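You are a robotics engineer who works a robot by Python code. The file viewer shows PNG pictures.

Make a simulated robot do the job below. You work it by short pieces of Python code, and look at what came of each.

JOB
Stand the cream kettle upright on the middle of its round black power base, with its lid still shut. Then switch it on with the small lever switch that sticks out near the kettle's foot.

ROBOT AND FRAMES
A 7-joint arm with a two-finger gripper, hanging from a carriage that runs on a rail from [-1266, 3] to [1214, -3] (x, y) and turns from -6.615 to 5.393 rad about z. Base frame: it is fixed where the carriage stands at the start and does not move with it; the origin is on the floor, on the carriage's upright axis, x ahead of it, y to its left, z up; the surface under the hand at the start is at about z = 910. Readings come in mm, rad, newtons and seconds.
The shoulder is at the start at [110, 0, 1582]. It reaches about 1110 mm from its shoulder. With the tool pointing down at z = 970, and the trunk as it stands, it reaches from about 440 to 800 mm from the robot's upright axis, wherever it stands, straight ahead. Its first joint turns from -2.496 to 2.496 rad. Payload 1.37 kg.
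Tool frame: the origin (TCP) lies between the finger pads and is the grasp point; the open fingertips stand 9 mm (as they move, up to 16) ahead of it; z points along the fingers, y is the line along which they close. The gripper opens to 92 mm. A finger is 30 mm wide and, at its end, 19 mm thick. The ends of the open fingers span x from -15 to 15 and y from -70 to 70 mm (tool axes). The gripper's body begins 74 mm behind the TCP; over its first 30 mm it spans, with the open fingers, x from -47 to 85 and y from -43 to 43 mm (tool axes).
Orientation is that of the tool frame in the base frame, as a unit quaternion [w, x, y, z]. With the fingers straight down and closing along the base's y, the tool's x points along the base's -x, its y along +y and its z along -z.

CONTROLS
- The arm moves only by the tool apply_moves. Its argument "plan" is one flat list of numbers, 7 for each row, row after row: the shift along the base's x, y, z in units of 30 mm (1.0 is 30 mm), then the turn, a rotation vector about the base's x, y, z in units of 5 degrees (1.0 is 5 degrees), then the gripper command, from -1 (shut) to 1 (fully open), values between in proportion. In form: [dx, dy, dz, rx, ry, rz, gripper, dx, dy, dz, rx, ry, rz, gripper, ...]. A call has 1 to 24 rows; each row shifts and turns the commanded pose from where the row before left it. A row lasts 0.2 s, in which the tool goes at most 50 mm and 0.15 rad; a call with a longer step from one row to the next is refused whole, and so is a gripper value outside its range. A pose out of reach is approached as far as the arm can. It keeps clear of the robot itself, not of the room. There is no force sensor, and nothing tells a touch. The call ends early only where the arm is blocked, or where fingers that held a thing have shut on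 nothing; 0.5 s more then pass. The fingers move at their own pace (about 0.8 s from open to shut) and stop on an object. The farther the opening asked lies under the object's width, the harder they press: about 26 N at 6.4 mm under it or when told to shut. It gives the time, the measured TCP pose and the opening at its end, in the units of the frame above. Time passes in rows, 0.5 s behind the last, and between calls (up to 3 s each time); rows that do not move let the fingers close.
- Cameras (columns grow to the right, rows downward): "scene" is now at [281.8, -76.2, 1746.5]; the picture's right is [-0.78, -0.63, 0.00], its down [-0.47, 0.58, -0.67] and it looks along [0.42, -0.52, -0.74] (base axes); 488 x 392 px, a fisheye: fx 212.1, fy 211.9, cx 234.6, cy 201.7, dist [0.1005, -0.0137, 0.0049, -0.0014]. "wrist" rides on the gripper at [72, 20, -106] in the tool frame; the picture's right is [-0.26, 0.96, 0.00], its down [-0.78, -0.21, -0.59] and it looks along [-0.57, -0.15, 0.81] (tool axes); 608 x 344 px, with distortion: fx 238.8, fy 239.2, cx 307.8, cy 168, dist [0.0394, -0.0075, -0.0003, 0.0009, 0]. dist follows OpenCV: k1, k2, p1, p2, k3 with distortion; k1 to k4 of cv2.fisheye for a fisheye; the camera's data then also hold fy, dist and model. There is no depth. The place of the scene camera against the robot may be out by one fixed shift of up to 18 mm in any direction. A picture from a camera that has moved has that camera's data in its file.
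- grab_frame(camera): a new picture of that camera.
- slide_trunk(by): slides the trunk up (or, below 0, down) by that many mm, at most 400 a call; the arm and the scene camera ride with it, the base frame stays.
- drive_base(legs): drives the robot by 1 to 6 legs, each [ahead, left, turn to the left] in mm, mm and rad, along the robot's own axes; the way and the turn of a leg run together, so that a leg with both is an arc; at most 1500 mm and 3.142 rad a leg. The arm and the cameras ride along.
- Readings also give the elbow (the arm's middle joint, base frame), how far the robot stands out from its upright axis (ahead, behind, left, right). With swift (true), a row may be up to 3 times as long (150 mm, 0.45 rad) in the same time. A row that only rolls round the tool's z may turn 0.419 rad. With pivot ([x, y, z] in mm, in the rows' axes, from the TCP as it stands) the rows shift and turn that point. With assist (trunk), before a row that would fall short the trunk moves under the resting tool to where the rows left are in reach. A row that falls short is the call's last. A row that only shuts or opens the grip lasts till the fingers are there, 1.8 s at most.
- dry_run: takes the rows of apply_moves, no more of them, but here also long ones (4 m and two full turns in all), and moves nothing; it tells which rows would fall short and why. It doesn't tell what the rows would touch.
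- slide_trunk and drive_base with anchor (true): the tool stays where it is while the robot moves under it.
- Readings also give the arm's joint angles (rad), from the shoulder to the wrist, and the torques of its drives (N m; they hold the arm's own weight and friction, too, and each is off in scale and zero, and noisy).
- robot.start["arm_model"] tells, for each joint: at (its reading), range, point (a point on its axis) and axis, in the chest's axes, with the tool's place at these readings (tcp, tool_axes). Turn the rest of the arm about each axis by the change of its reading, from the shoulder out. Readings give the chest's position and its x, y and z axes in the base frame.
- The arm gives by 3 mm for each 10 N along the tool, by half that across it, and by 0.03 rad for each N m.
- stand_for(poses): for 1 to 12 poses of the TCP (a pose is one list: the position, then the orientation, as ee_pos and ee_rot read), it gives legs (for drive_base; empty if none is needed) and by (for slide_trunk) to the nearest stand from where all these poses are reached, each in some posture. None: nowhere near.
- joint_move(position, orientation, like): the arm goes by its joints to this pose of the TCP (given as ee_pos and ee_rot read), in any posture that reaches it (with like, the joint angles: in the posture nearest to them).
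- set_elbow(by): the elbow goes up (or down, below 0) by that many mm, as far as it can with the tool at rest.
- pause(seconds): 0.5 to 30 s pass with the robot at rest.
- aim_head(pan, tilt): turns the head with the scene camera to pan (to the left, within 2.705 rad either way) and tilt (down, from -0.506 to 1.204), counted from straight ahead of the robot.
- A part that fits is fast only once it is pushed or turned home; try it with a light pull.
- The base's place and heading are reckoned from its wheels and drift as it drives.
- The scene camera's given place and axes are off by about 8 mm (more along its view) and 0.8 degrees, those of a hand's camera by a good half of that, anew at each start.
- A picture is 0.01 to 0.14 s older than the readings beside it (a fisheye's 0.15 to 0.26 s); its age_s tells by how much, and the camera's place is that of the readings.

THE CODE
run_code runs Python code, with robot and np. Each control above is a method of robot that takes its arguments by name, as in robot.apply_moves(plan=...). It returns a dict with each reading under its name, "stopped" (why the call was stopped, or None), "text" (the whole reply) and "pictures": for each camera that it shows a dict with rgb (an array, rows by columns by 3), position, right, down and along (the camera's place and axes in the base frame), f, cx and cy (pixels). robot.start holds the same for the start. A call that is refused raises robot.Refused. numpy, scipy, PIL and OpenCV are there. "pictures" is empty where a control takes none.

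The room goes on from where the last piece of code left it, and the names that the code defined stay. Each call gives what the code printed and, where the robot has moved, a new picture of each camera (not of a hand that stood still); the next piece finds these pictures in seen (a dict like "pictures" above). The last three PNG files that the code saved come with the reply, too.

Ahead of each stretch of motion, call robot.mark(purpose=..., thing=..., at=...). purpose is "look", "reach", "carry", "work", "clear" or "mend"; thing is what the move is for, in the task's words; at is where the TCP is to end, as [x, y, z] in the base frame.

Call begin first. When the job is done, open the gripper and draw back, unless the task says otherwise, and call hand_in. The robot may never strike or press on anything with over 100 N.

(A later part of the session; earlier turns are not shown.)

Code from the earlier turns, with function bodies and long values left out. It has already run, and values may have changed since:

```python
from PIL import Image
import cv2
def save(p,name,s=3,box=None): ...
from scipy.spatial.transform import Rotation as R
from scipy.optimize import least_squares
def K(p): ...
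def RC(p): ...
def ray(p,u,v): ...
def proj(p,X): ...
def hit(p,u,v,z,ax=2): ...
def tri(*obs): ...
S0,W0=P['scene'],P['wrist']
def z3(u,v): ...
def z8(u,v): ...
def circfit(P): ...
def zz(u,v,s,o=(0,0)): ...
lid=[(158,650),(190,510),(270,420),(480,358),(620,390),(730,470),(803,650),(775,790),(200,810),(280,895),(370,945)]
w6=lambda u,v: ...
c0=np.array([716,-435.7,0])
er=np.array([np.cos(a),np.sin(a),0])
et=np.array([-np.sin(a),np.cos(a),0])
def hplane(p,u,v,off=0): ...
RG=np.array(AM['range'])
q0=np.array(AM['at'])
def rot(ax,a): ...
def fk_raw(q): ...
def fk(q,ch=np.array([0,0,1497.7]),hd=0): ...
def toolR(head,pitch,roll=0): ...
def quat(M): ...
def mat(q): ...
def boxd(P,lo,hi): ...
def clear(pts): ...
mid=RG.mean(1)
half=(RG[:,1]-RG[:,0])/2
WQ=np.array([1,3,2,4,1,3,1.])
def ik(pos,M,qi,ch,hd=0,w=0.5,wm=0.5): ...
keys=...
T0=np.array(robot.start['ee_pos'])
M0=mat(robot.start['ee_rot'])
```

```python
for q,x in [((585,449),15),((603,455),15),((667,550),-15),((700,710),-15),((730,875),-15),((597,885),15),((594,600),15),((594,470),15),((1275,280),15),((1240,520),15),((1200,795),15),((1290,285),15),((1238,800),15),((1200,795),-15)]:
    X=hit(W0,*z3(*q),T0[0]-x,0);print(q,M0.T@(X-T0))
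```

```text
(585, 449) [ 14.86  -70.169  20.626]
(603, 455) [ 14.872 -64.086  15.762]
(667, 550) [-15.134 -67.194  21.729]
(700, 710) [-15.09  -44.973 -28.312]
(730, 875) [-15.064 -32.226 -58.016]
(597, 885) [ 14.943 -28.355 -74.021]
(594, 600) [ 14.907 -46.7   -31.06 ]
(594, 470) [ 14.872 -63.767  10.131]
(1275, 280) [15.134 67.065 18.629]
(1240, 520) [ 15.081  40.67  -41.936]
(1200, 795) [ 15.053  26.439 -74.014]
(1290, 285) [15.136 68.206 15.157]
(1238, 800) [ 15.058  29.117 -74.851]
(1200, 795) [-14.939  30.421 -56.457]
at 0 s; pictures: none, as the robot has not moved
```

```python
TR=lambda h,p: toolR(h,p,180)
keys=[('pre',[575,-453,1125],TR(7,55)),('pick',[620,-447,1058],TR(7,55)),('lift',[620,-447,1105],TR(7,55)),('over',[543,-726,1105],TR(-45,55)),('place',[543,-726,1070],TR(-45,55)),('back',[500,-683,1150],TR(-45,55)),('press',[640,-682,955],TR(-60,62))]
for bx in (0,):
  for dz in (0,-100,-200,-280):
    ch=np.array([bx,0,1497.7+dz]);q=q0.copy()
    print('stand',bx,dz)
    for n,p,M in keys:
        q,e=ik(np.array(p),M,q,ch,w=.2,wm=1);print(' ',n,q,round(e,1),np.round(clear(fk(q,ch)[0])))
print(robot.stand_for(poses=[list(p)+quat(M) for n,p,M in keys])['text'])
def longrows(ps,p=None,M=None,g=1):
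    out=[]
    for pp,MM in ps:
        out+=list((np.array(pp)-p)/30)+list(np.degrees(R.from_matrix(MM@M.T).as_rotvec())/5)+[g];p=np.array(pp);M=MM
    return [float(x) for x in out]
print(robot.dry_run(plan=longrows([(p,M) for n,p,M in keys],T0,M0))['text'])
```

```text
stand 0 0
  pre [ 1.447  0.218 -0.477  0.38  -0.224 -0.681 -1.141] 0.0 [122. 322.]
  pick [ 1.336  0.228 -0.358  0.327 -0.013 -0.597 -1.055] 0.0 [175. 273.]
  lift [ 1.339  0.241 -0.384  0.347 -0.049 -0.636 -1.02 ] 0.0 [138. 310.]
  over [ 1.145  0.424 -0.036  0.11   0.163 -0.376 -0.322] 0.0 [ 70. 320.]
  place [ 1.068  0.434  0.017  0.065  0.223 -0.328 -0.381] 0.0 [ 94. 285.]
  back [ 0.745  0.339  0.312  0.254  0.545 -0.502 -0.279] 0.0 [ 46. 358.]
  press [ 0.893  0.427 -0.002 -0.013 -0.11  -0.203  0.22 ] 51.0 [201. 185.]
stand 0 -100
  pre [ 1.711  0.291 -0.628  0.299 -0.227 -0.681 -0.976] 13.7 [113. 280.]
  pick [ 1.371  0.262 -0.433  0.356 -0.103 -0.669 -0.983] 0.0 [180. 238.]
  lift [ 1.47   0.286 -0.518  0.34  -0.182 -0.681 -0.949] 0.0 [141. 263.]
  over [ 1.269  0.45  -0.126  0.151  0.092 -0.456 -0.245] 0.0 [ 86. 320.]
  place [ 1.173  0.433 -0.057  0.151  0.137 -0.439 -0.281] 0.0 [117. 285.]
  back [ 1.531  0.391 -0.336  0.266 -0.137 -0.568 -0.251] 0.0 [ 51. 301.]
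  press [ 0.891  0.477 -0.003 -0.009 -0.096 -0.277  0.202] 25.5 [202. 179.]
stand 0 -200
  pre [ 1.836  0.416 -0.628  0.248  0.15  -0.681 -0.699] 11.7 [107. 236.]
  pick [ 1.598  0.326 -0.592  0.306 -0.164 -0.681 -0.855] 0.0 [181. 194.]
  lift [ 1.662  0.377 -0.6    0.282 -0.024 -0.681 -0.737] 0.0 [140. 218.]
  over [ 1.302  0.511 -0.146  0.14   0.119 -0.499 -0.201] 0.0 [ 90. 285.]
  place [ 1.262  0.483 -0.12   0.156  0.112 -0.493 -0.224] 0.0 [124. 264.]
  back [ 1.62   0.478 -0.37   0.227 -0.019 -0.59  -0.138] 0.0 [ 52. 263.]
  press [ 0.89   0.528 -0.003 -0.006 -0.087 -0.345  0.186] 12.3 [206. 178.]
stand 0 -280
  pre [ 1.857  0.495 -0.598  0.245  0.389 -0.681 -0.538] 0.0 [119. 198.]
  pick [ 1.676  0.416 -0.581  0.27   0.109 -0.681 -0.654] 0.0 [181. 156.]
  lift [ 1.691  0.48  -0.544  0.246  0.319 -0.67  -0.547] 0.0 [138. 188.]
  over [ 1.148  0.57  -0.035  0.111  0.175 -0.522 -0.238] 0.0 [ 91. 248.]
  place [ 1.125  0.535 -0.02   0.141  0.171 -0.526 -0.246] 0.0 [126. 223.]
  back [ 1.564  0.55  -0.3    0.198  0.145 -0.606 -0.087] 0.0 [ 53. 233.]
  press [ 0.889  0.568 -0.003 -0.004 -0.082 -0.39   0.175] 9.5 [213. 177.]
legs: [[77.5, -0.2, 0.0]]
by: -400.0
would fall short: row 7 (row 7: the arm can't take that pose from this posture; short by 91.0 mm and 0.105 rad; no clear posture reaches the last pose from here; with assist the robot looks for a place from which the rows are in reach)
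at 0 s; pictures: scene, wrist
```

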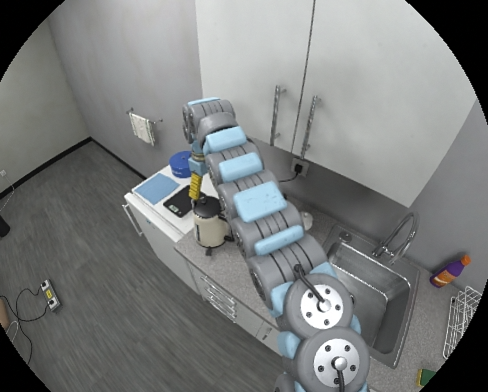

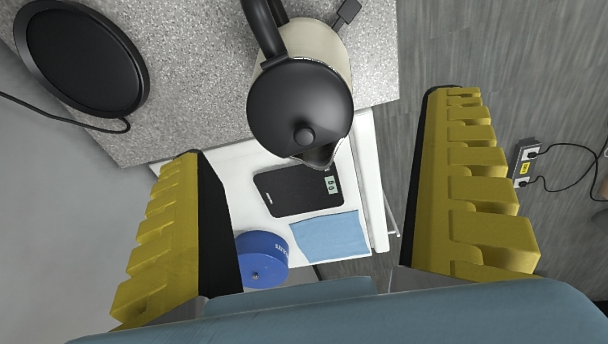

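```python
def dense(pts): return np.vstack([np.linspace(a,b,5)[:-1] for a,b in zip(pts[:-2],pts[1:-1])]+[pts[-2:]])
for pit in (45,38):
  keys=[('pre',[565,-454,1110],TR(7,pit),0),('pick',[620,-447,1055],TR(7,pit),0),('lift',[620,-447,1095],TR(7,pit),0),('mid',[570,-590,1095],TR(-19,pit),0),('over',[543,-726,1095],TR(-45,pit),0),('place',[543,-726,1067],TR(-45,pit),0),('back',[495,-678,1080],TR(-45,pit),0),('press',[640,-682,950],TR(-55,55),130)]
  for dz in (0,-100):
    q=q0.copy();print('pitch',pit,'dz',dz)
    for n,p,M,bx in keys:
        ch=np.array([bx,0,1497.7+dz])
        q,e=ik(np.array(p),M,q,ch,w=.5,wm=.3);print(' ',n,q,round(e,1),np.round(clear(dense(fk(q,ch)[0]))))
  print(robot.dry_run(plan=longrows([(p,M) for n,p,M,_ in keys[:-1]],T0,M0)))
pts,_=fk(q0)
im=cv2.resize(S0['rgb'],None,fx=4,fy=4,interpolation=cv2.INTER_CUBIC)
ax6=np.array([-1.3625,-2.6728,0])/3
for P_ in pts[11:14]:
    for s_ in (-1,1):
        e1=np.array([0,0,1.]);e2=np.cross(ax6,e1)
        C=[P_+s_*45*ax6+40*(np.cos(t)*e1+np.sin(t)*e2) for t in np.linspace(0,6.3,30)]
        cv2.polylines(im,[((proj(S0,C)+.5)*4).astype(np.int32)],False,(255,0,0),1)
Image.fromarray(im[320:900,650:1250]).resize((1200,1160)).save('s2.png')
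```

```text
pitch 45 dz 0
  pre [ 1.445  0.184 -0.392  0.405  0.083 -0.666 -1.153] 0.0 [158. 283.]
  pick [ 1.392  0.199 -0.349  0.333  0.152 -0.569 -1.129] 0.0 [202. 253.]
  lift [ 1.376  0.208 -0.361  0.357  0.134 -0.603 -1.079] 0.0 [169. 284.]
  mid [ 1.442  0.253 -0.293  0.304  0.126 -0.494 -0.784] 0.0 [141. 292.]
  over [ 1.303  0.358 -0.139  0.172  0.112 -0.342 -0.345] 0.0 [121. 293.]
  place [ 1.283  0.358 -0.121  0.148  0.145 -0.311 -0.37 ] 0.0 [144. 265.]
  back [ 1.324  0.258 -0.152  0.308  0.071 -0.43  -0.4  ] 0.0 [150. 278.]
  press [ 1.157  0.321 -0.063  0.138 -0.008 -0.304 -0.112] 0.0 [224. 165.]
pitch 45 dz -100
  pre [ 1.671  0.217 -0.628  0.364 -0.25  -0.681 -1.156] 10.8 [159. 259.]
  pick [ 1.536  0.217 -0.532  0.345 -0.123 -0.626 -1.098] 0.0 [206. 232.]
  lift [ 1.491  0.24  -0.513  0.365 -0.078 -0.657 -1.027] 0.0 [173. 243.]
  mid [ 1.545  0.286 -0.409  0.322 -0.022 -0.556 -0.714] 0.0 [146. 239.]
  over [ 1.411  0.383 -0.229  0.209  0.013 -0.42  -0.275] 0.0 [129. 284.]
  place [ 1.396  0.374 -0.215  0.201  0.024 -0.4   -0.292] 0.0 [156. 265.]
  back [ 1.432  0.287 -0.273  0.338 -0.098 -0.508 -0.388] 0.0 [155. 222.]
  press [ 1.303  0.309 -0.185  0.231 -0.162 -0.423 -0.113] 0.0 [242. 165.]
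{'stopped': None, 'text': 'every row is in reach', 'every row is in reach': '', 'pictures': {}}
pitch 38 dz 0
  pre [ 1.483  0.168 -0.373  0.402  0.239 -0.645 -1.169] 0.0 [180. 269.]
  pick [ 1.424  0.184 -0.334  0.331  0.292 -0.548 -1.181] 0.0 [223. 239.]
  lift [ 1.401  0.192 -0.341  0.358  0.28  -0.581 -1.116] 0.0 [189. 269.]
  mid [ 1.459  0.229 -0.285  0.315  0.232 -0.466 -0.852] 0.0 [166. 273.]
  over [ 1.334  0.323 -0.155  0.199  0.144 -0.309 -0.404] 0.0 [149. 279.]
  place [ 1.318  0.324 -0.139  0.175  0.184 -0.279 -0.434] 0.0 [173. 251.]
  back [ 1.345  0.231 -0.16   0.32   0.124 -0.388 -0.46 ] 0.0 [177. 259.]
  press [ 1.155  0.321 -0.062  0.138 -0.007 -0.304 -0.113] 0.0 [224. 165.]
pitch 38 dz -100
  pre [ 1.673  0.187 -0.628  0.387 -0.185 -0.681 -1.21 ] 4.6 [181. 251.]
  pick [ 1.564  0.194 -0.525  0.352 -0.014 -0.611 -1.146] 0.0 [227. 219.]
  lift [ 1.509  0.216 -0.502  0.375  0.035 -0.641 -1.062] 0.0 [194. 227.]
  mid [ 1.556  0.256 -0.411  0.34   0.044 -0.532 -0.78 ] 0.0 [171. 222.]
  over [ 1.443  0.346 -0.254  0.239  0.008 -0.389 -0.329] 0.0 [154. 257.]
  place [ 1.428  0.337 -0.238  0.23   0.028 -0.368 -0.348] 0.0 [181. 245.]
  back [ 1.439  0.256 -0.28   0.358 -0.06  -0.471 -0.445] 0.0 [182. 202.]
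  press [ 1.299  0.309 -0.182  0.232 -0.159 -0.423 -0.113] 0.0 [242. 165.]
{'stopped': None, 'text': 'every row is in reach', 'every row is in reach': '', 'pictures': {}}
at 0 s; pictures: scene, wrist, s2.png
```

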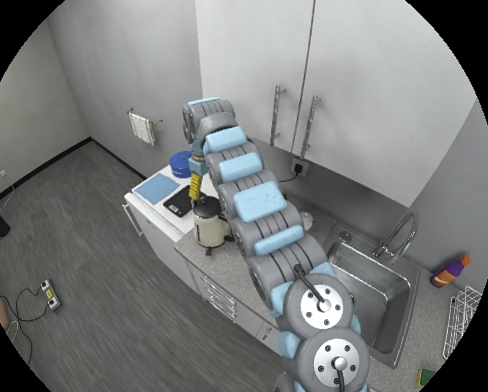

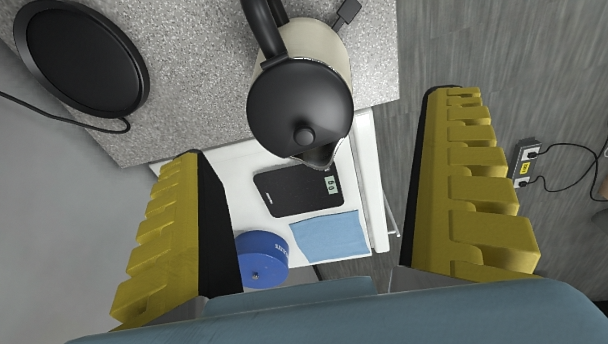

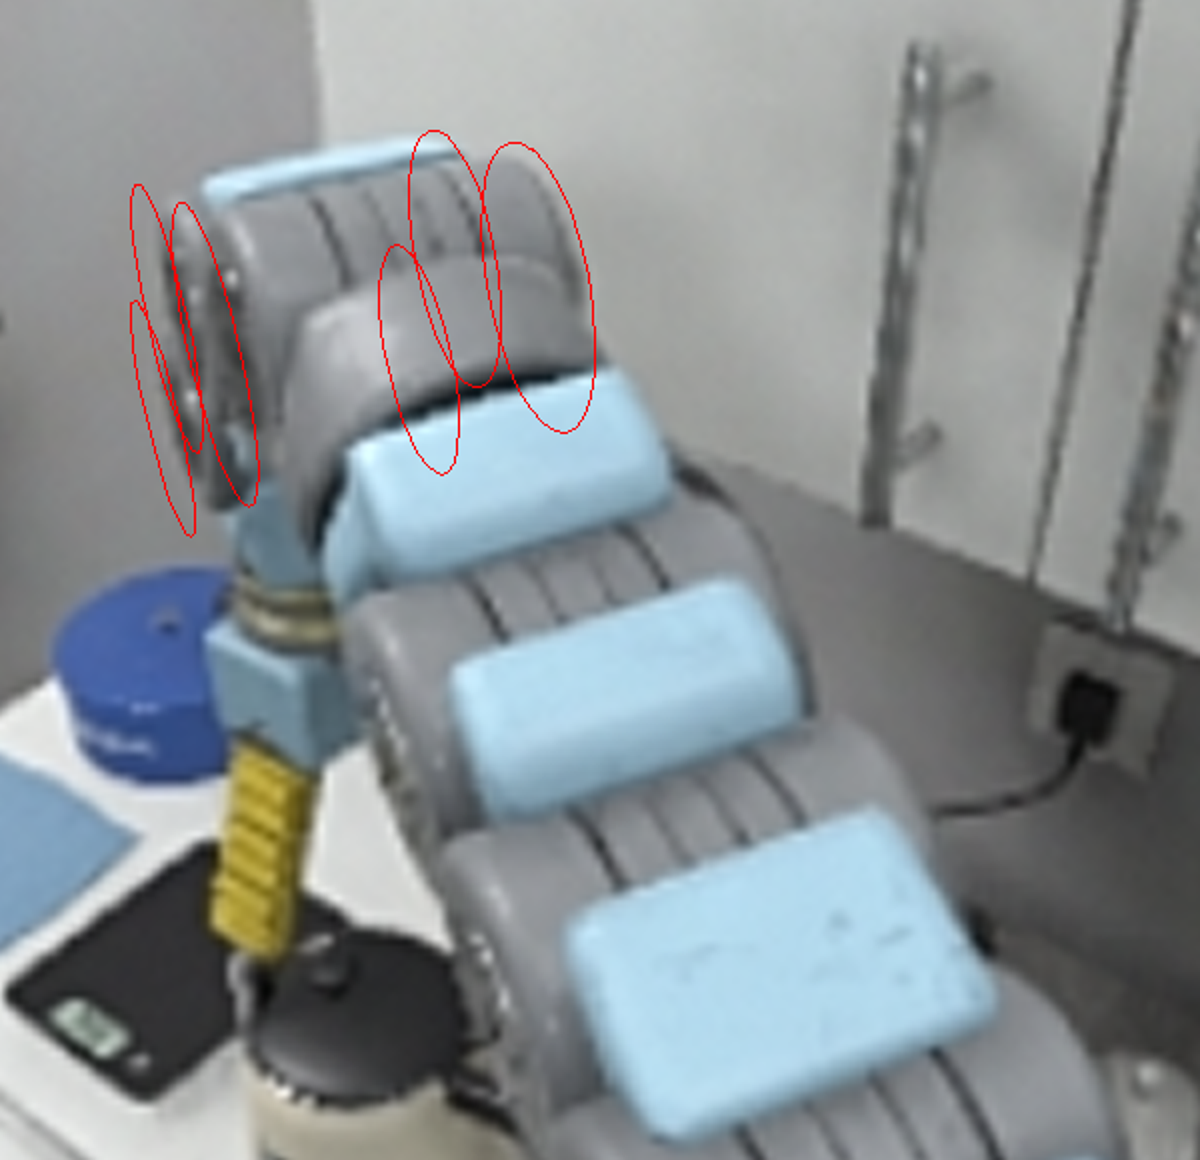

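```python
cmd={'p':T0.copy(),'M':M0.copy()}
def rows_to(way,g,step=35,ang=6,nmin=1):
    p,M=cmd['p'].copy(),cmd['M'].copy();out=[]
    for pp,MM in way:
        pp=np.array(pp,float);d=pp-p;rv=np.degrees(R.from_matrix(MM@M.T).as_rotvec())
        n=int(max(nmin,np.ceil(np.linalg.norm(d)/step),np.ceil(np.linalg.norm(rv)/ang)))
        out+=[list(d/n/30)+list(rv/n/5)+[g]]*n;p,M=pp,MM
    return out,p,M
def report(r):
    global last
    last=r;print(r['text']);print('stopped',r['stopped'])
    ax=np.array(r['chest axes']);pts,_=fk(np.array(r['joint angles']),np.array(r['chest position']),np.arctan2(ax[0][1],ax[0][0]))
    print('clear',np.round(clear(dense(pts))),'err',np.array(r['ee_pos'])-cmd['p'],np.degrees(R.from_matrix(mat(r['ee_rot'])@cmd['M'].T).as_rotvec()))
def go(way,g,**k):
    out,p,M=rows_to(way,g,**k)
    r=robot.apply_moves(plan=[float(x) for row in out for x in row]);cmd.update(p=p,M=M);report(r);return r
def HP(r,z,t=0): return c0+er*r+et*t+np.array([0,0,z])
pre=HP(152,1116,-2)
robot.mark(purpose='reach',thing='cream kettle (handle)',at=[float(x) for x in HP(97,1057,-2)])
r1=go([(pre,TR(7,47))],1,step=25,ang=5.5)
```

```text
t: 2.5
ee_pos: [564.9, -452.8, 1114.2]
ee_rot: [0.366, -0.06, 0.928, 0.023]
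opening: 91.3
joint angles: [1.592, 0.176, -0.557, 0.374, -0.246, -0.656, -1.267]
joint torques: [-1.52, 15.05, -6.28, 1.24, 1.71, -0.27, -0.25]
elbow: [333.0, -264.4, 1239.4]
joints allow a turn about the tool's z of: [4.189, -2.094]
trunk travel left (down, up): [-414.0, 167.0]
robot x, y, heading: [0.9, -1.9, 0.001]
stands out: [591.0, 140.0, 100.0, 538.0]
chest position: [0.3, 0.3, 1493.3]
chest axes: [[1.0, 0.0, 0.0], [0.0, 1.0, 0.0], [0.0, 0.0, 1.0]]
head pan, tilt: [-0.89, 0.834]
stopped None
clear [146. 317.] err [-0.139  0.757 -1.8  ] [-0.065 -0.052  0.371]
at 2 s; pictures: scene, wrist
```

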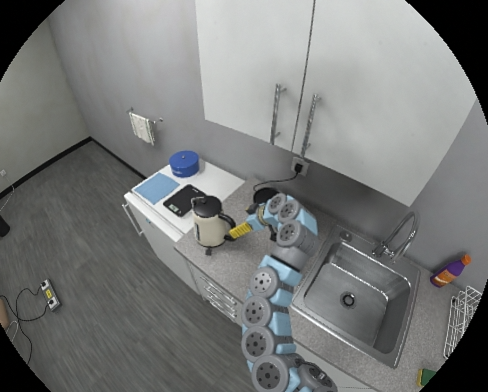

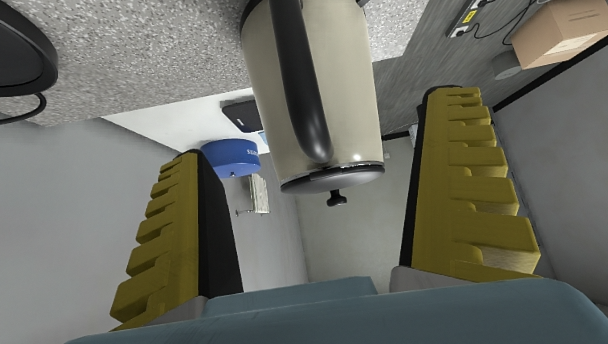

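```python
def avg(cam,n=5):
    fr=[robot.grab_frame(camera=cam)['pictures'][cam] for i in range(n)]
    a=dict(fr[-1]);a['rgb']=np.mean([f['rgb'] for f in fr],0).astype(np.uint8);return a
S1,W1=seen['scene'],seen['wrist']
print(W1['position'],S1['position'])
save(S1,'s2.png',12,(185,175,295,265));save(W1,'w1.png',6,(220,0,410,215));save(W1,'w2.png',8,(0,0,120,140))
```

```text
[ 436.7 -450.  1144. ] [ 281.8  -76.2 1743.3]
at 2 s; pictures: s2.png, w1.png, w2.png
```

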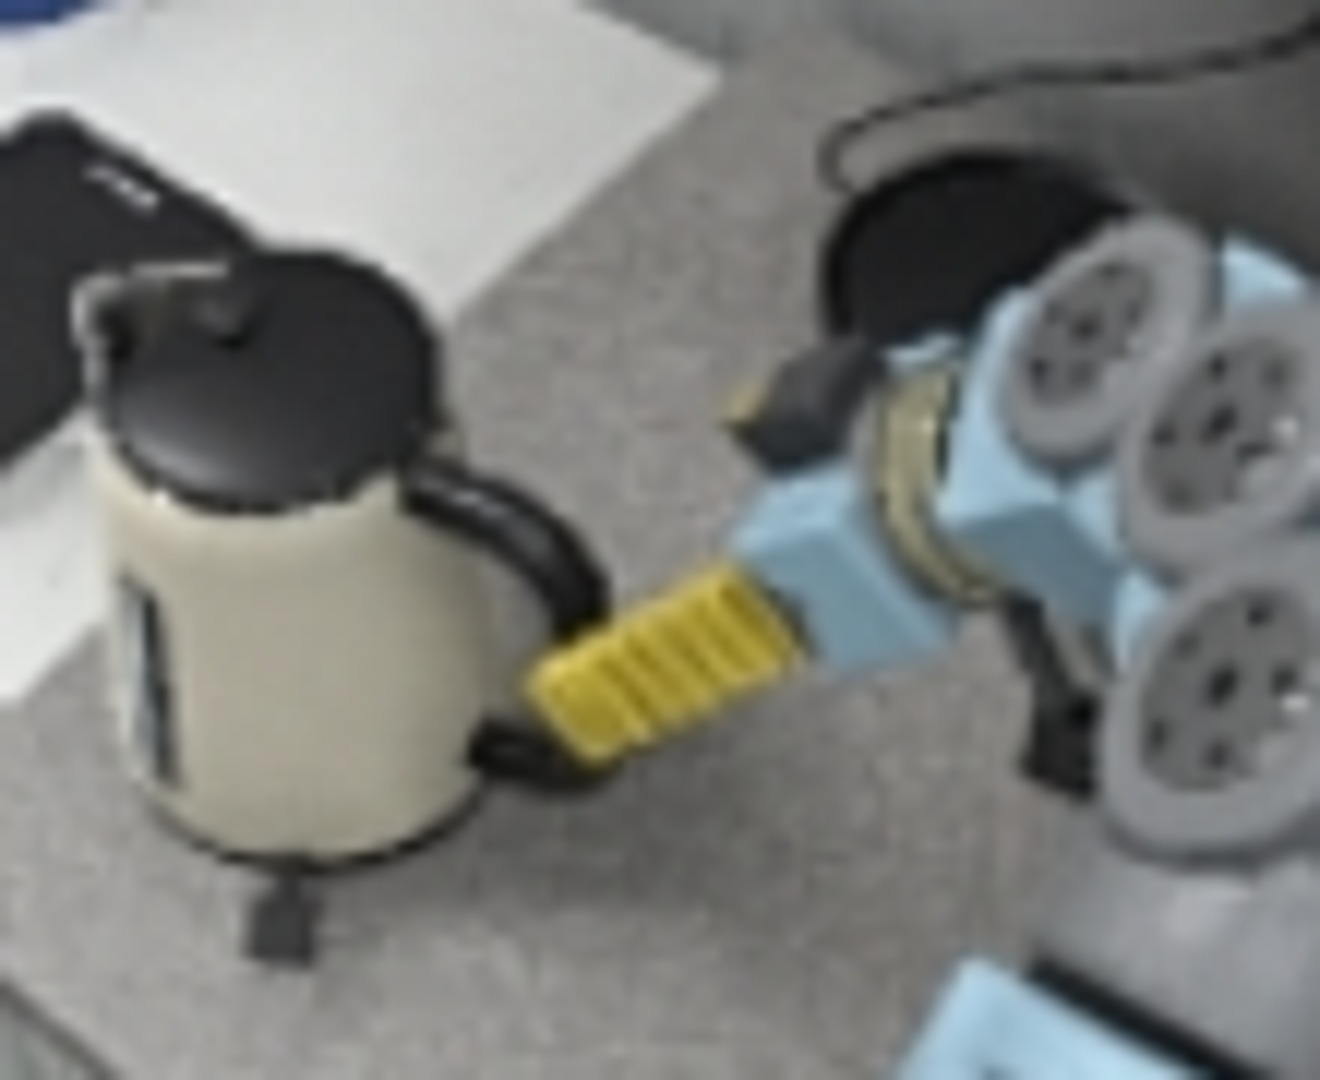

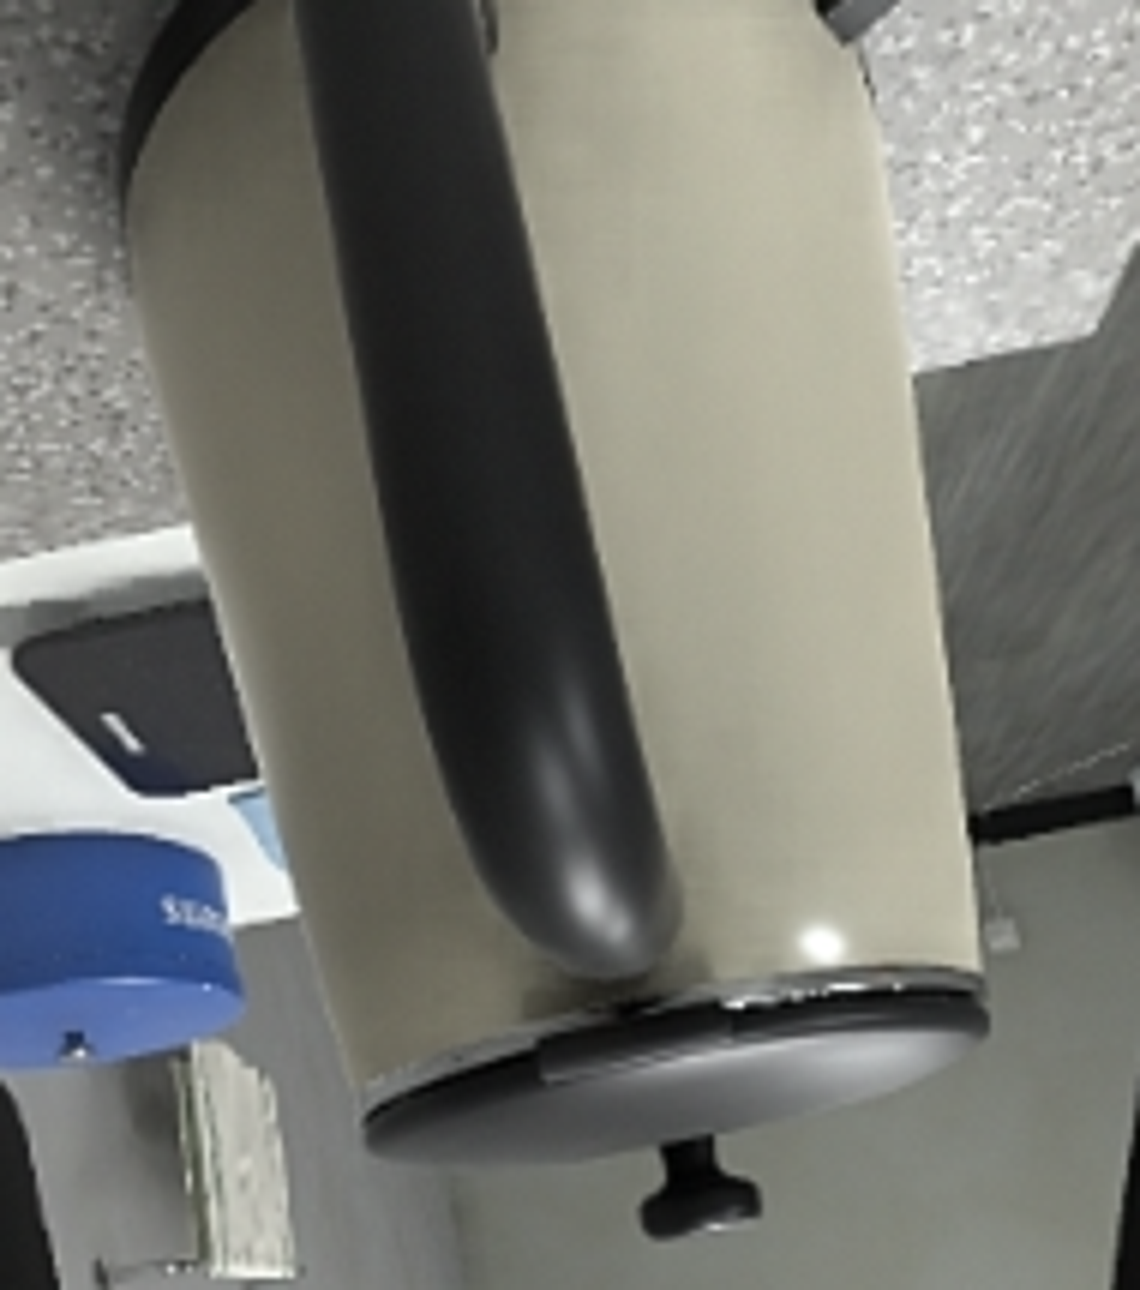

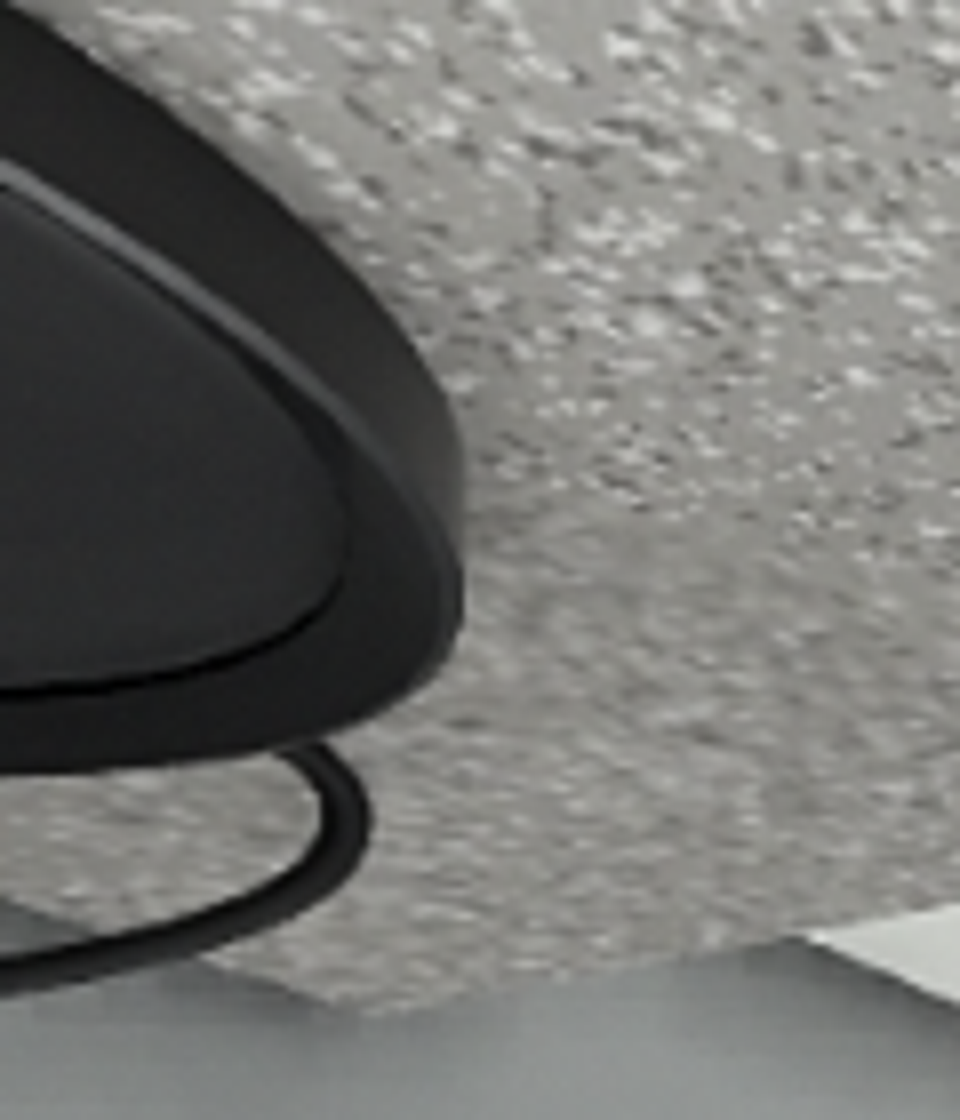

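```python
w8=lambda u,v: zz(u,v,8)
print('counter corner',tri((W0,*z3(1197,295)),(W1,*w6(1097,335))))
print('wall corner',tri((W0,*zz(130,200,6,(100,135))),(W1,*w8(378,1018))))
print('hinge L',tri((W0,*w6(250,398)),(W1,*w6(542,1062))))
print('hinge R',tri((W0,*w6(405,330)),(W1,*w6(730,1028))))
print('knob',tri((W0,*w6(505,815)),(W1,*w6(701,1205))))
print('tin knob',tri((W0,*z3(766,828)),(W1,*w6(75,1048))))
print('scale logo',tri((W0,*z3(807,594)),(W1,*w6(123,733))))
s12=lambda u,v: zz(u,v,12,(185,175))
for q in [(420,480),(460,492),(510,515),(550,560),(580,610),(580,760),(520,755),(480,742)]: print(q,hplane(S1,*s12(*q),0),hplane(S1,*s12(*q),-2))
print('hinge S',hplane(S1,*s12(428,435),0))
# handle edges in W1
for (a_,b_) in [((295,20),(478,0)),((330,220),(513,180)),((365,420),(558,370)),((405,630),(607,580)),((445,790),(648,745)),((490,895),(675,860))]:
    for rr in (115,130):
        o=[]
        for q in (a_,b_):
            d=ray(W1,*w6(*q));t=(rr+(c0-W1['position'])@er)/(d@er);X=W1['position']+t*d;o+=[(X-c0)@et,X[2]]
        print(rr,np.array(o))
for rr in (65,80,95):
    d=ray(W1,*w6(615,977));t=(rr+(c0-W1['position'])@er)/(d@er);X=W1['position']+t*d;print('top',rr,(X-c0)@et,X[2])
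for q in [(122,200),(190,520),(295,880),(362,1090),(365,1135),(990,1020),(977,960),(945,600),(912,370),(878,120)]:
    d=ray(W1,*w6(*q));o=W1['position'];t=((c0-o)[:2]@d[:2])/(d[:2]@d[:2]);X=o+t*d;print('sil',np.linalg.norm((X-c0)[:2]).round(1),X[2].round())
```

```text
counter corner (array([ 817.986, -267.8  ,  901.115]), [0.2, 0.2])
wall corner (array([ 819.285, -907.703,  903.227]), [1.4, 1.4])
hinge L (array([ 654.357, -457.528, 1107.055]), [1.0, 1.0])
hinge R (array([ 650.976, -428.676, 1107.775]), [1.0, 1.0])
knob (array([ 730.782, -433.582, 1128.786]), [1.2, 1.2])
tin knob (array([1283.075, -756.951,  937.826]), [1.4, 1.4])
scale logo (array([1039.511, -630.133,  856.8  ]), [1.2, 1.2])
(420, 480) [  60.613 1093.988] [  62.177 1097.132]
(460, 492) [  76.553 1098.209] [  78.04  1101.332]
(510, 515) [  95.855 1099.089] [  97.248 1102.208]
(550, 560) [ 110.784 1085.489] [ 112.105 1088.674]
(580, 610) [ 122.04  1066.093] [ 123.306 1069.372]
(580, 760) [121.362 974.353] [122.631 978.076]
(520, 755) [ 95.506 956.417] [ 96.901 960.227]
(480, 742) [ 77.834 950.751] [ 79.315 954.588]
hinge S [  65.389 1120.041]
115 [ 12.232 966.951 -12.804 973.373]
130 [  9.071 983.167 -13.672 989.   ]
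115 [  12.184  998.375  -12.704 1001.004]
130 [   9.028 1011.712  -13.581 1014.101]
115 [  12.138 1028.241  -13.58  1029.153]
130 [   8.986 1038.843  -14.376 1039.672]
115 [  11.677 1058.1    -14.376 1058.604]
130 [   8.567 1065.967  -15.099 1066.426]
115 [  10.164 1080.03   -15.234 1080.647]
130 [   7.193 1085.888  -15.879 1086.45 ]
115 [   6.942 1094.395  -15.612 1095.352]
130 [   4.265 1098.938  -16.223 1099.808]
top 65 -1.0334717747944666 1096.468894479674
top 80 -2.524148377593864 1099.8039882217784
top 95 -4.014824980393233 1103.1390819638827
sil 79.1 902.0
sil 74.8 976.0
sil 64.8 1054.0
sil 58.2 1097.0
sil 58.9 1105.0
sil 61.7 1107.0
sil 62.1 1095.0
sil 72.0 1027.0
sil 76.3 981.0
sil 81.4 928.0
at 2 s; pictures: none, as the robot has not moved
```

```python
S1a=avg('scene',6)
lc,lr,_=circfit([hit(W0,*w6(u,v),1106) for u,v in lid]);print(lc,lr)
def circ(c,r,z,n=90): t=np.linspace(0,2*np.pi,n);return np.c_[c[0]+r*np.cos(t),c[1]+r*np.sin(t),np.full(n,z)]
def overlay(p,curves,name,s,box,off=(0,0)):
    im=np.array(Image.fromarray(p['rgb']).crop(box).resize(((box[2]-box[0])*s,(box[3]-box[1])*s),Image.BICUBIC))
    cols=[(255,0,0),(0,255,0),(0,128,255),(255,0,255),(255,160,0),(0,255,255)]
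    for i,C in enumerate(curves):
        uv=(proj(p,C)+off-box[:2]+.5)*s-.5
        cv2.polylines(im,[np.clip(uv,-5000,5000).round().astype(np.int32)],False,cols[i%6],1)
    Image.fromarray(im).save(name)
T1=np.array(r1['ee_pos']);M1=mat(r1['ee_rot'])
tipq=np.array([[15,70,2],[-15,70,2],[-15,52,9],[15,52,9],[15,70,2]])@M1.T+T1
hc=np.array([HP(r,z,-2.5) for r,z in [(60,1085),(76,1089),(95,1088),(111,1075),(121,1053),(123,1000),(118,962),(78,945)]])
overlay(S1a,[circ(lc,lr,1106),circ(lc,80,904),tipq,hc,np.array([[654.4,-457.5,1107],[651,-428.7,1108]]),circ((612,-801),96,904)],'s2.png',12,(185,175,295,265))
```

```text
[ 717.667 -436.315] 62.027819751300534
at 2 s; pictures: s2.png
```

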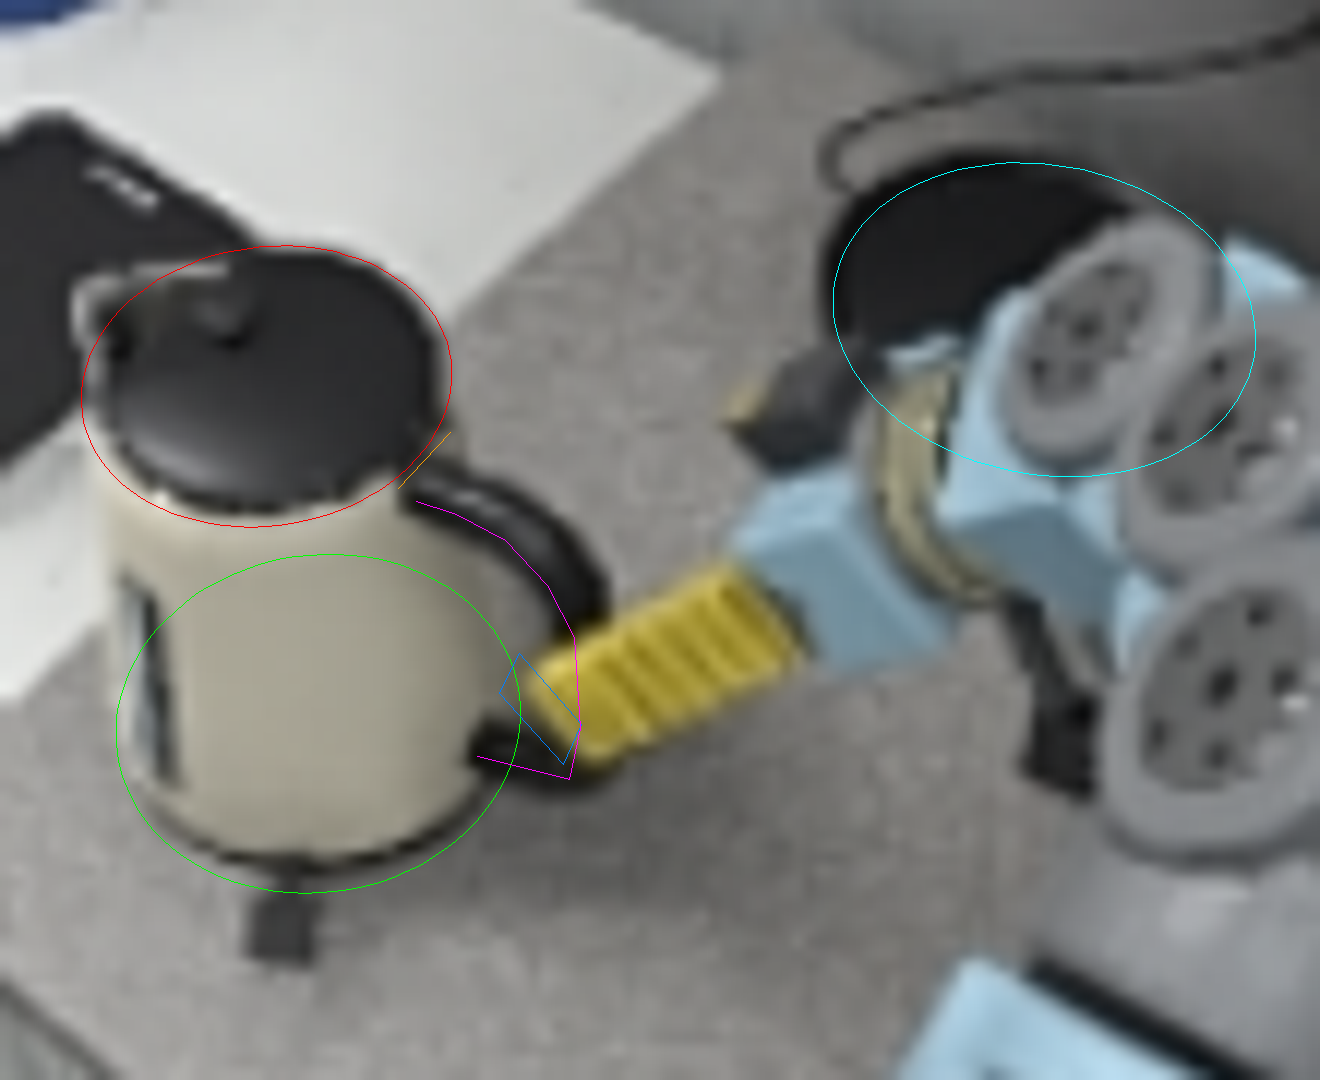

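```python
for q,x in [((1438,264),15),((482,500),15),((1345,268),15),((1590,655),15),((1352,632),15),((345,857),15),((500,822),15)]:
    X=hit(W0,*z3(*q),T0[0]-x,0);print(q,M0.T@(X-T0))
q1=np.array(r1['joint angles']);pts,Mq=fk(q1,np.array(r1['chest position']));print(pts[-1],T1)
a6=np.cross(pts[12]-pts[11],pts[13]-pts[12]);a6/=np.linalg.norm(a6)
a4=np.cross(pts[7]-pts[6],pts[8]-pts[7]);a4/=np.linalg.norm(a4)
cs=[np.array([p_-40*a6,p_+40*a6]) for p_ in pts[11:14]]+[np.array([p_-45*a4,p_+45*a4]) for p_ in pts[6:10]]
cs+=[tipq,np.array([[15,-70,2],[-15,-70,2],[-15,-52,9],[15,-52,9],[15,-70,2]])@M1.T+T1]
cs+=[np.array([W1['position']-5*W1['right'],W1['position']+5*W1['right']])]
overlay(S1a,cs,'s2.png',9,(215,185,335,335))
save(W1,'w1.png',6,(385,70,555,300));save(W1,'w2.png',6,(95,135,265,335))
```

```text
(1438, 264) [15.176 88.003  9.135]
(482, 500) [ 14.825 -87.632   8.779]
(1345, 268) [15.155 77.435 16.278]
(1590, 655) [ 15.119  59.341 -66.486]
(1352, 632) [ 15.089  44.258 -60.299]
(345, 857) [ 14.878 -61.237 -66.371]
(500, 822) [ 14.914 -43.172 -65.48 ]
[ 565.545 -453.511 1115.085] [ 564.9 -452.8 1114.2]
at 2 s; pictures: s2.png, w1.png, w2.png
```

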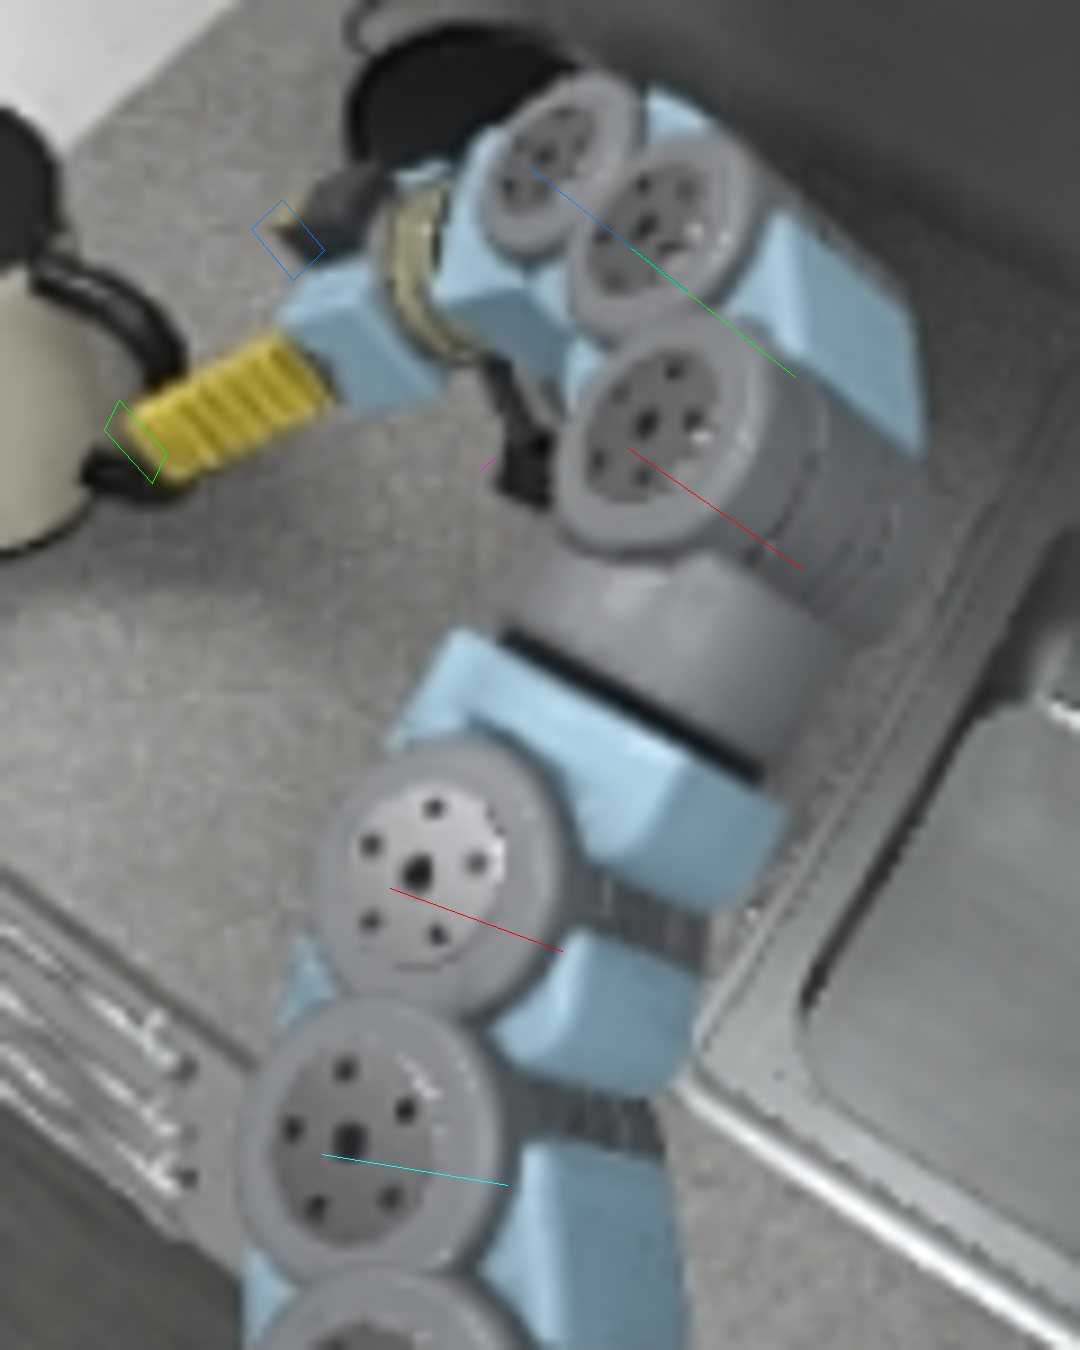

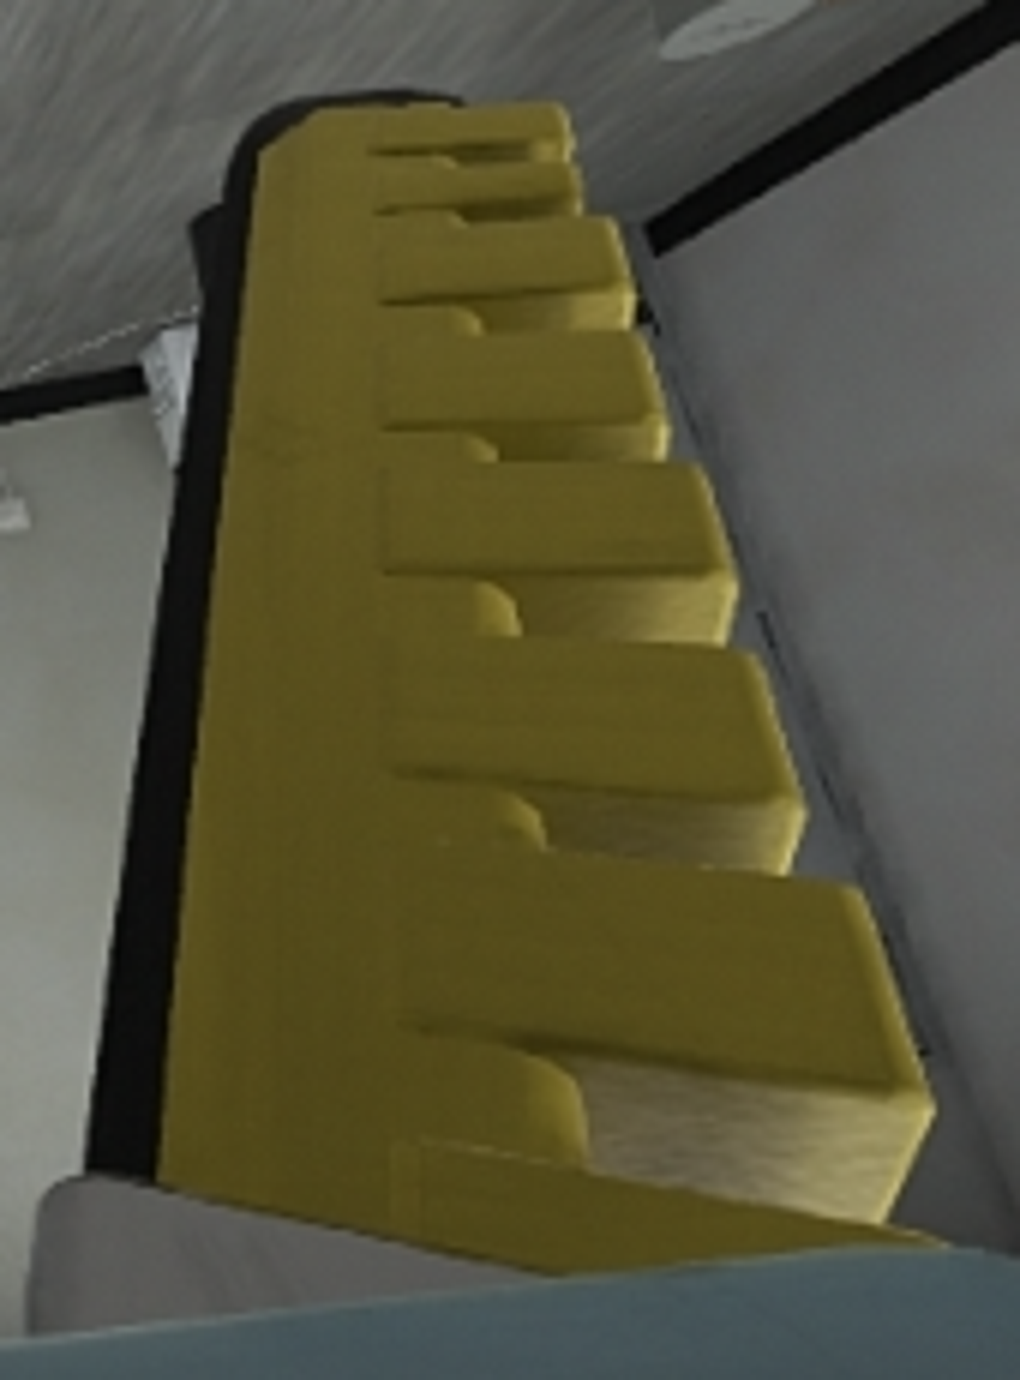

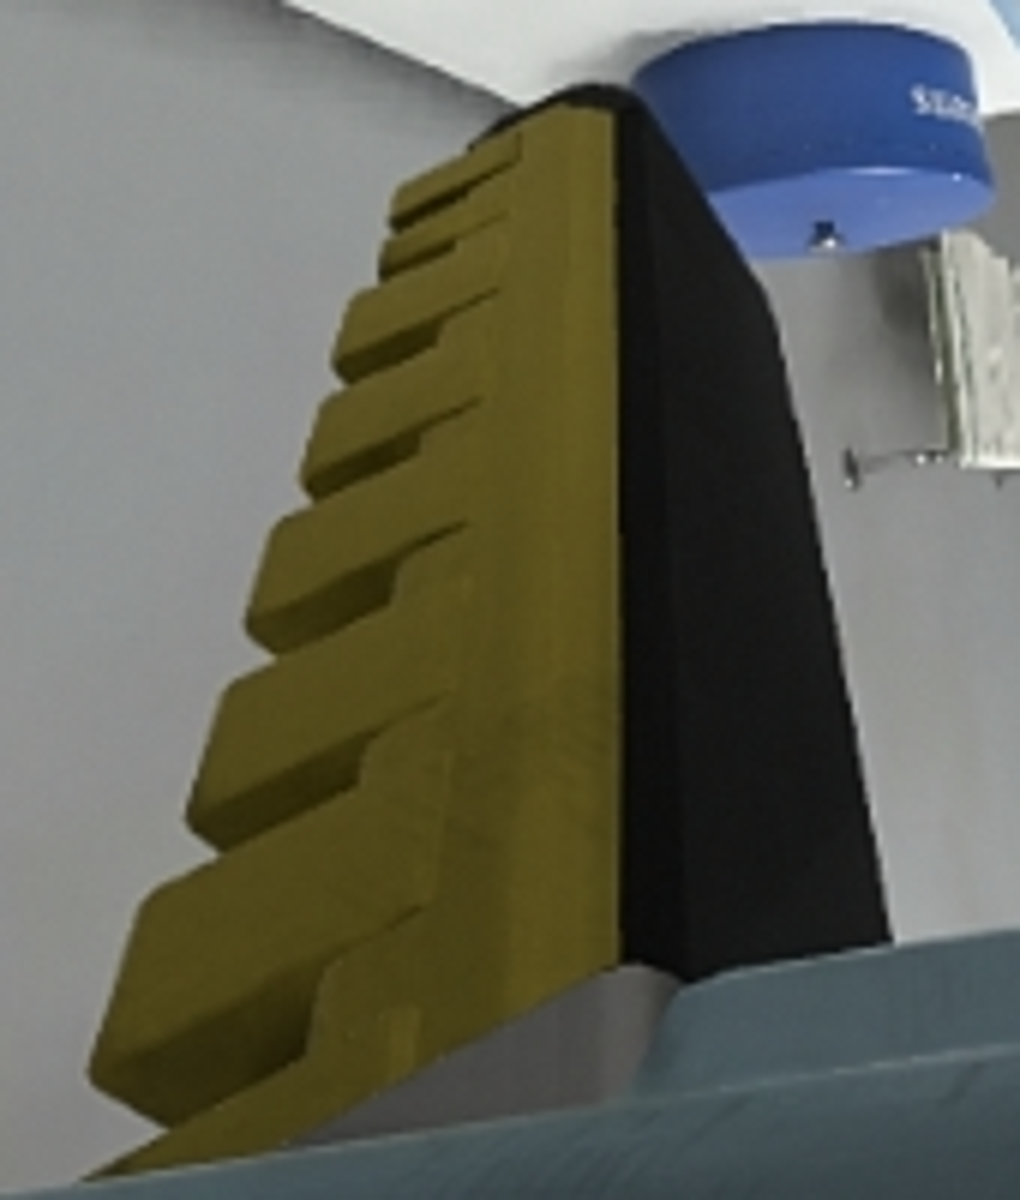

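```python
G=HP(90,1060,-2.5)
robot.mark(purpose='reach',thing='cream kettle (handle)',at=[float(x) for x in G])
r2=go([(G,TR(7,47))],0.1,step=18)
```

```text
t: 4.0
ee_pos: [626.5, -444.6, 1061.0]
ee_rot: [0.365, -0.058, 0.929, 0.022]
opening: 52.1
joint angles: [1.628, 0.192, -0.536, 0.274, -0.159, -0.541, -1.182]
joint torques: [-1.16, 15.03, -8.21, 1.77, 1.64, -0.31, -0.36]
elbow: [336.6, -271.7, 1219.1]
joints allow a turn about the tool's z of: [4.189, -1.92]
trunk travel left (down, up): [-414.0, 167.0]
robot x, y, heading: [0.9, -1.9, 0.001]
stands out: [654.0, 140.0, 100.0, 529.0]
chest position: [0.3, 0.4, 1493.3]
chest axes: [[1.0, 0.0, 0.0], [0.0, 1.0, 0.0001], [0.0, -0.0001, 1.0]]
head pan, tilt: [-0.89, 0.834]
stopped None
clear [191. 262.] err [0.056 0.369 1.   ] [-0.096  0.095  0.112]
at 4 s; pictures: scene, wrist
```

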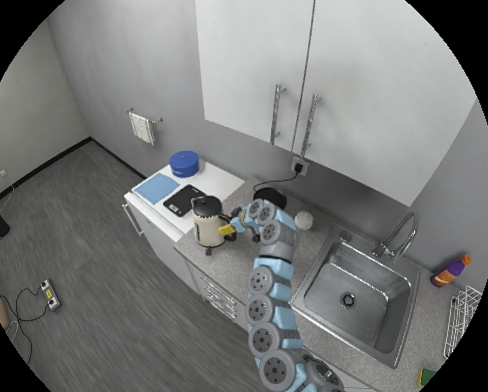

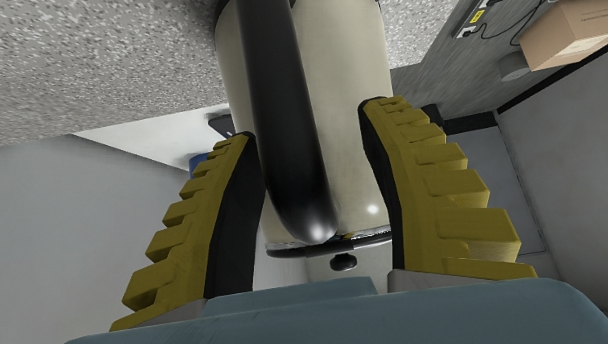

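```python
S2,W2=seen['scene'],seen['wrist']
save(W2,'w1.png',4,(130,0,500,320));save(S2,'s2.png',12,(185,175,295,265))
```

```text
at 4 s; pictures: w1.png, s2.png
```

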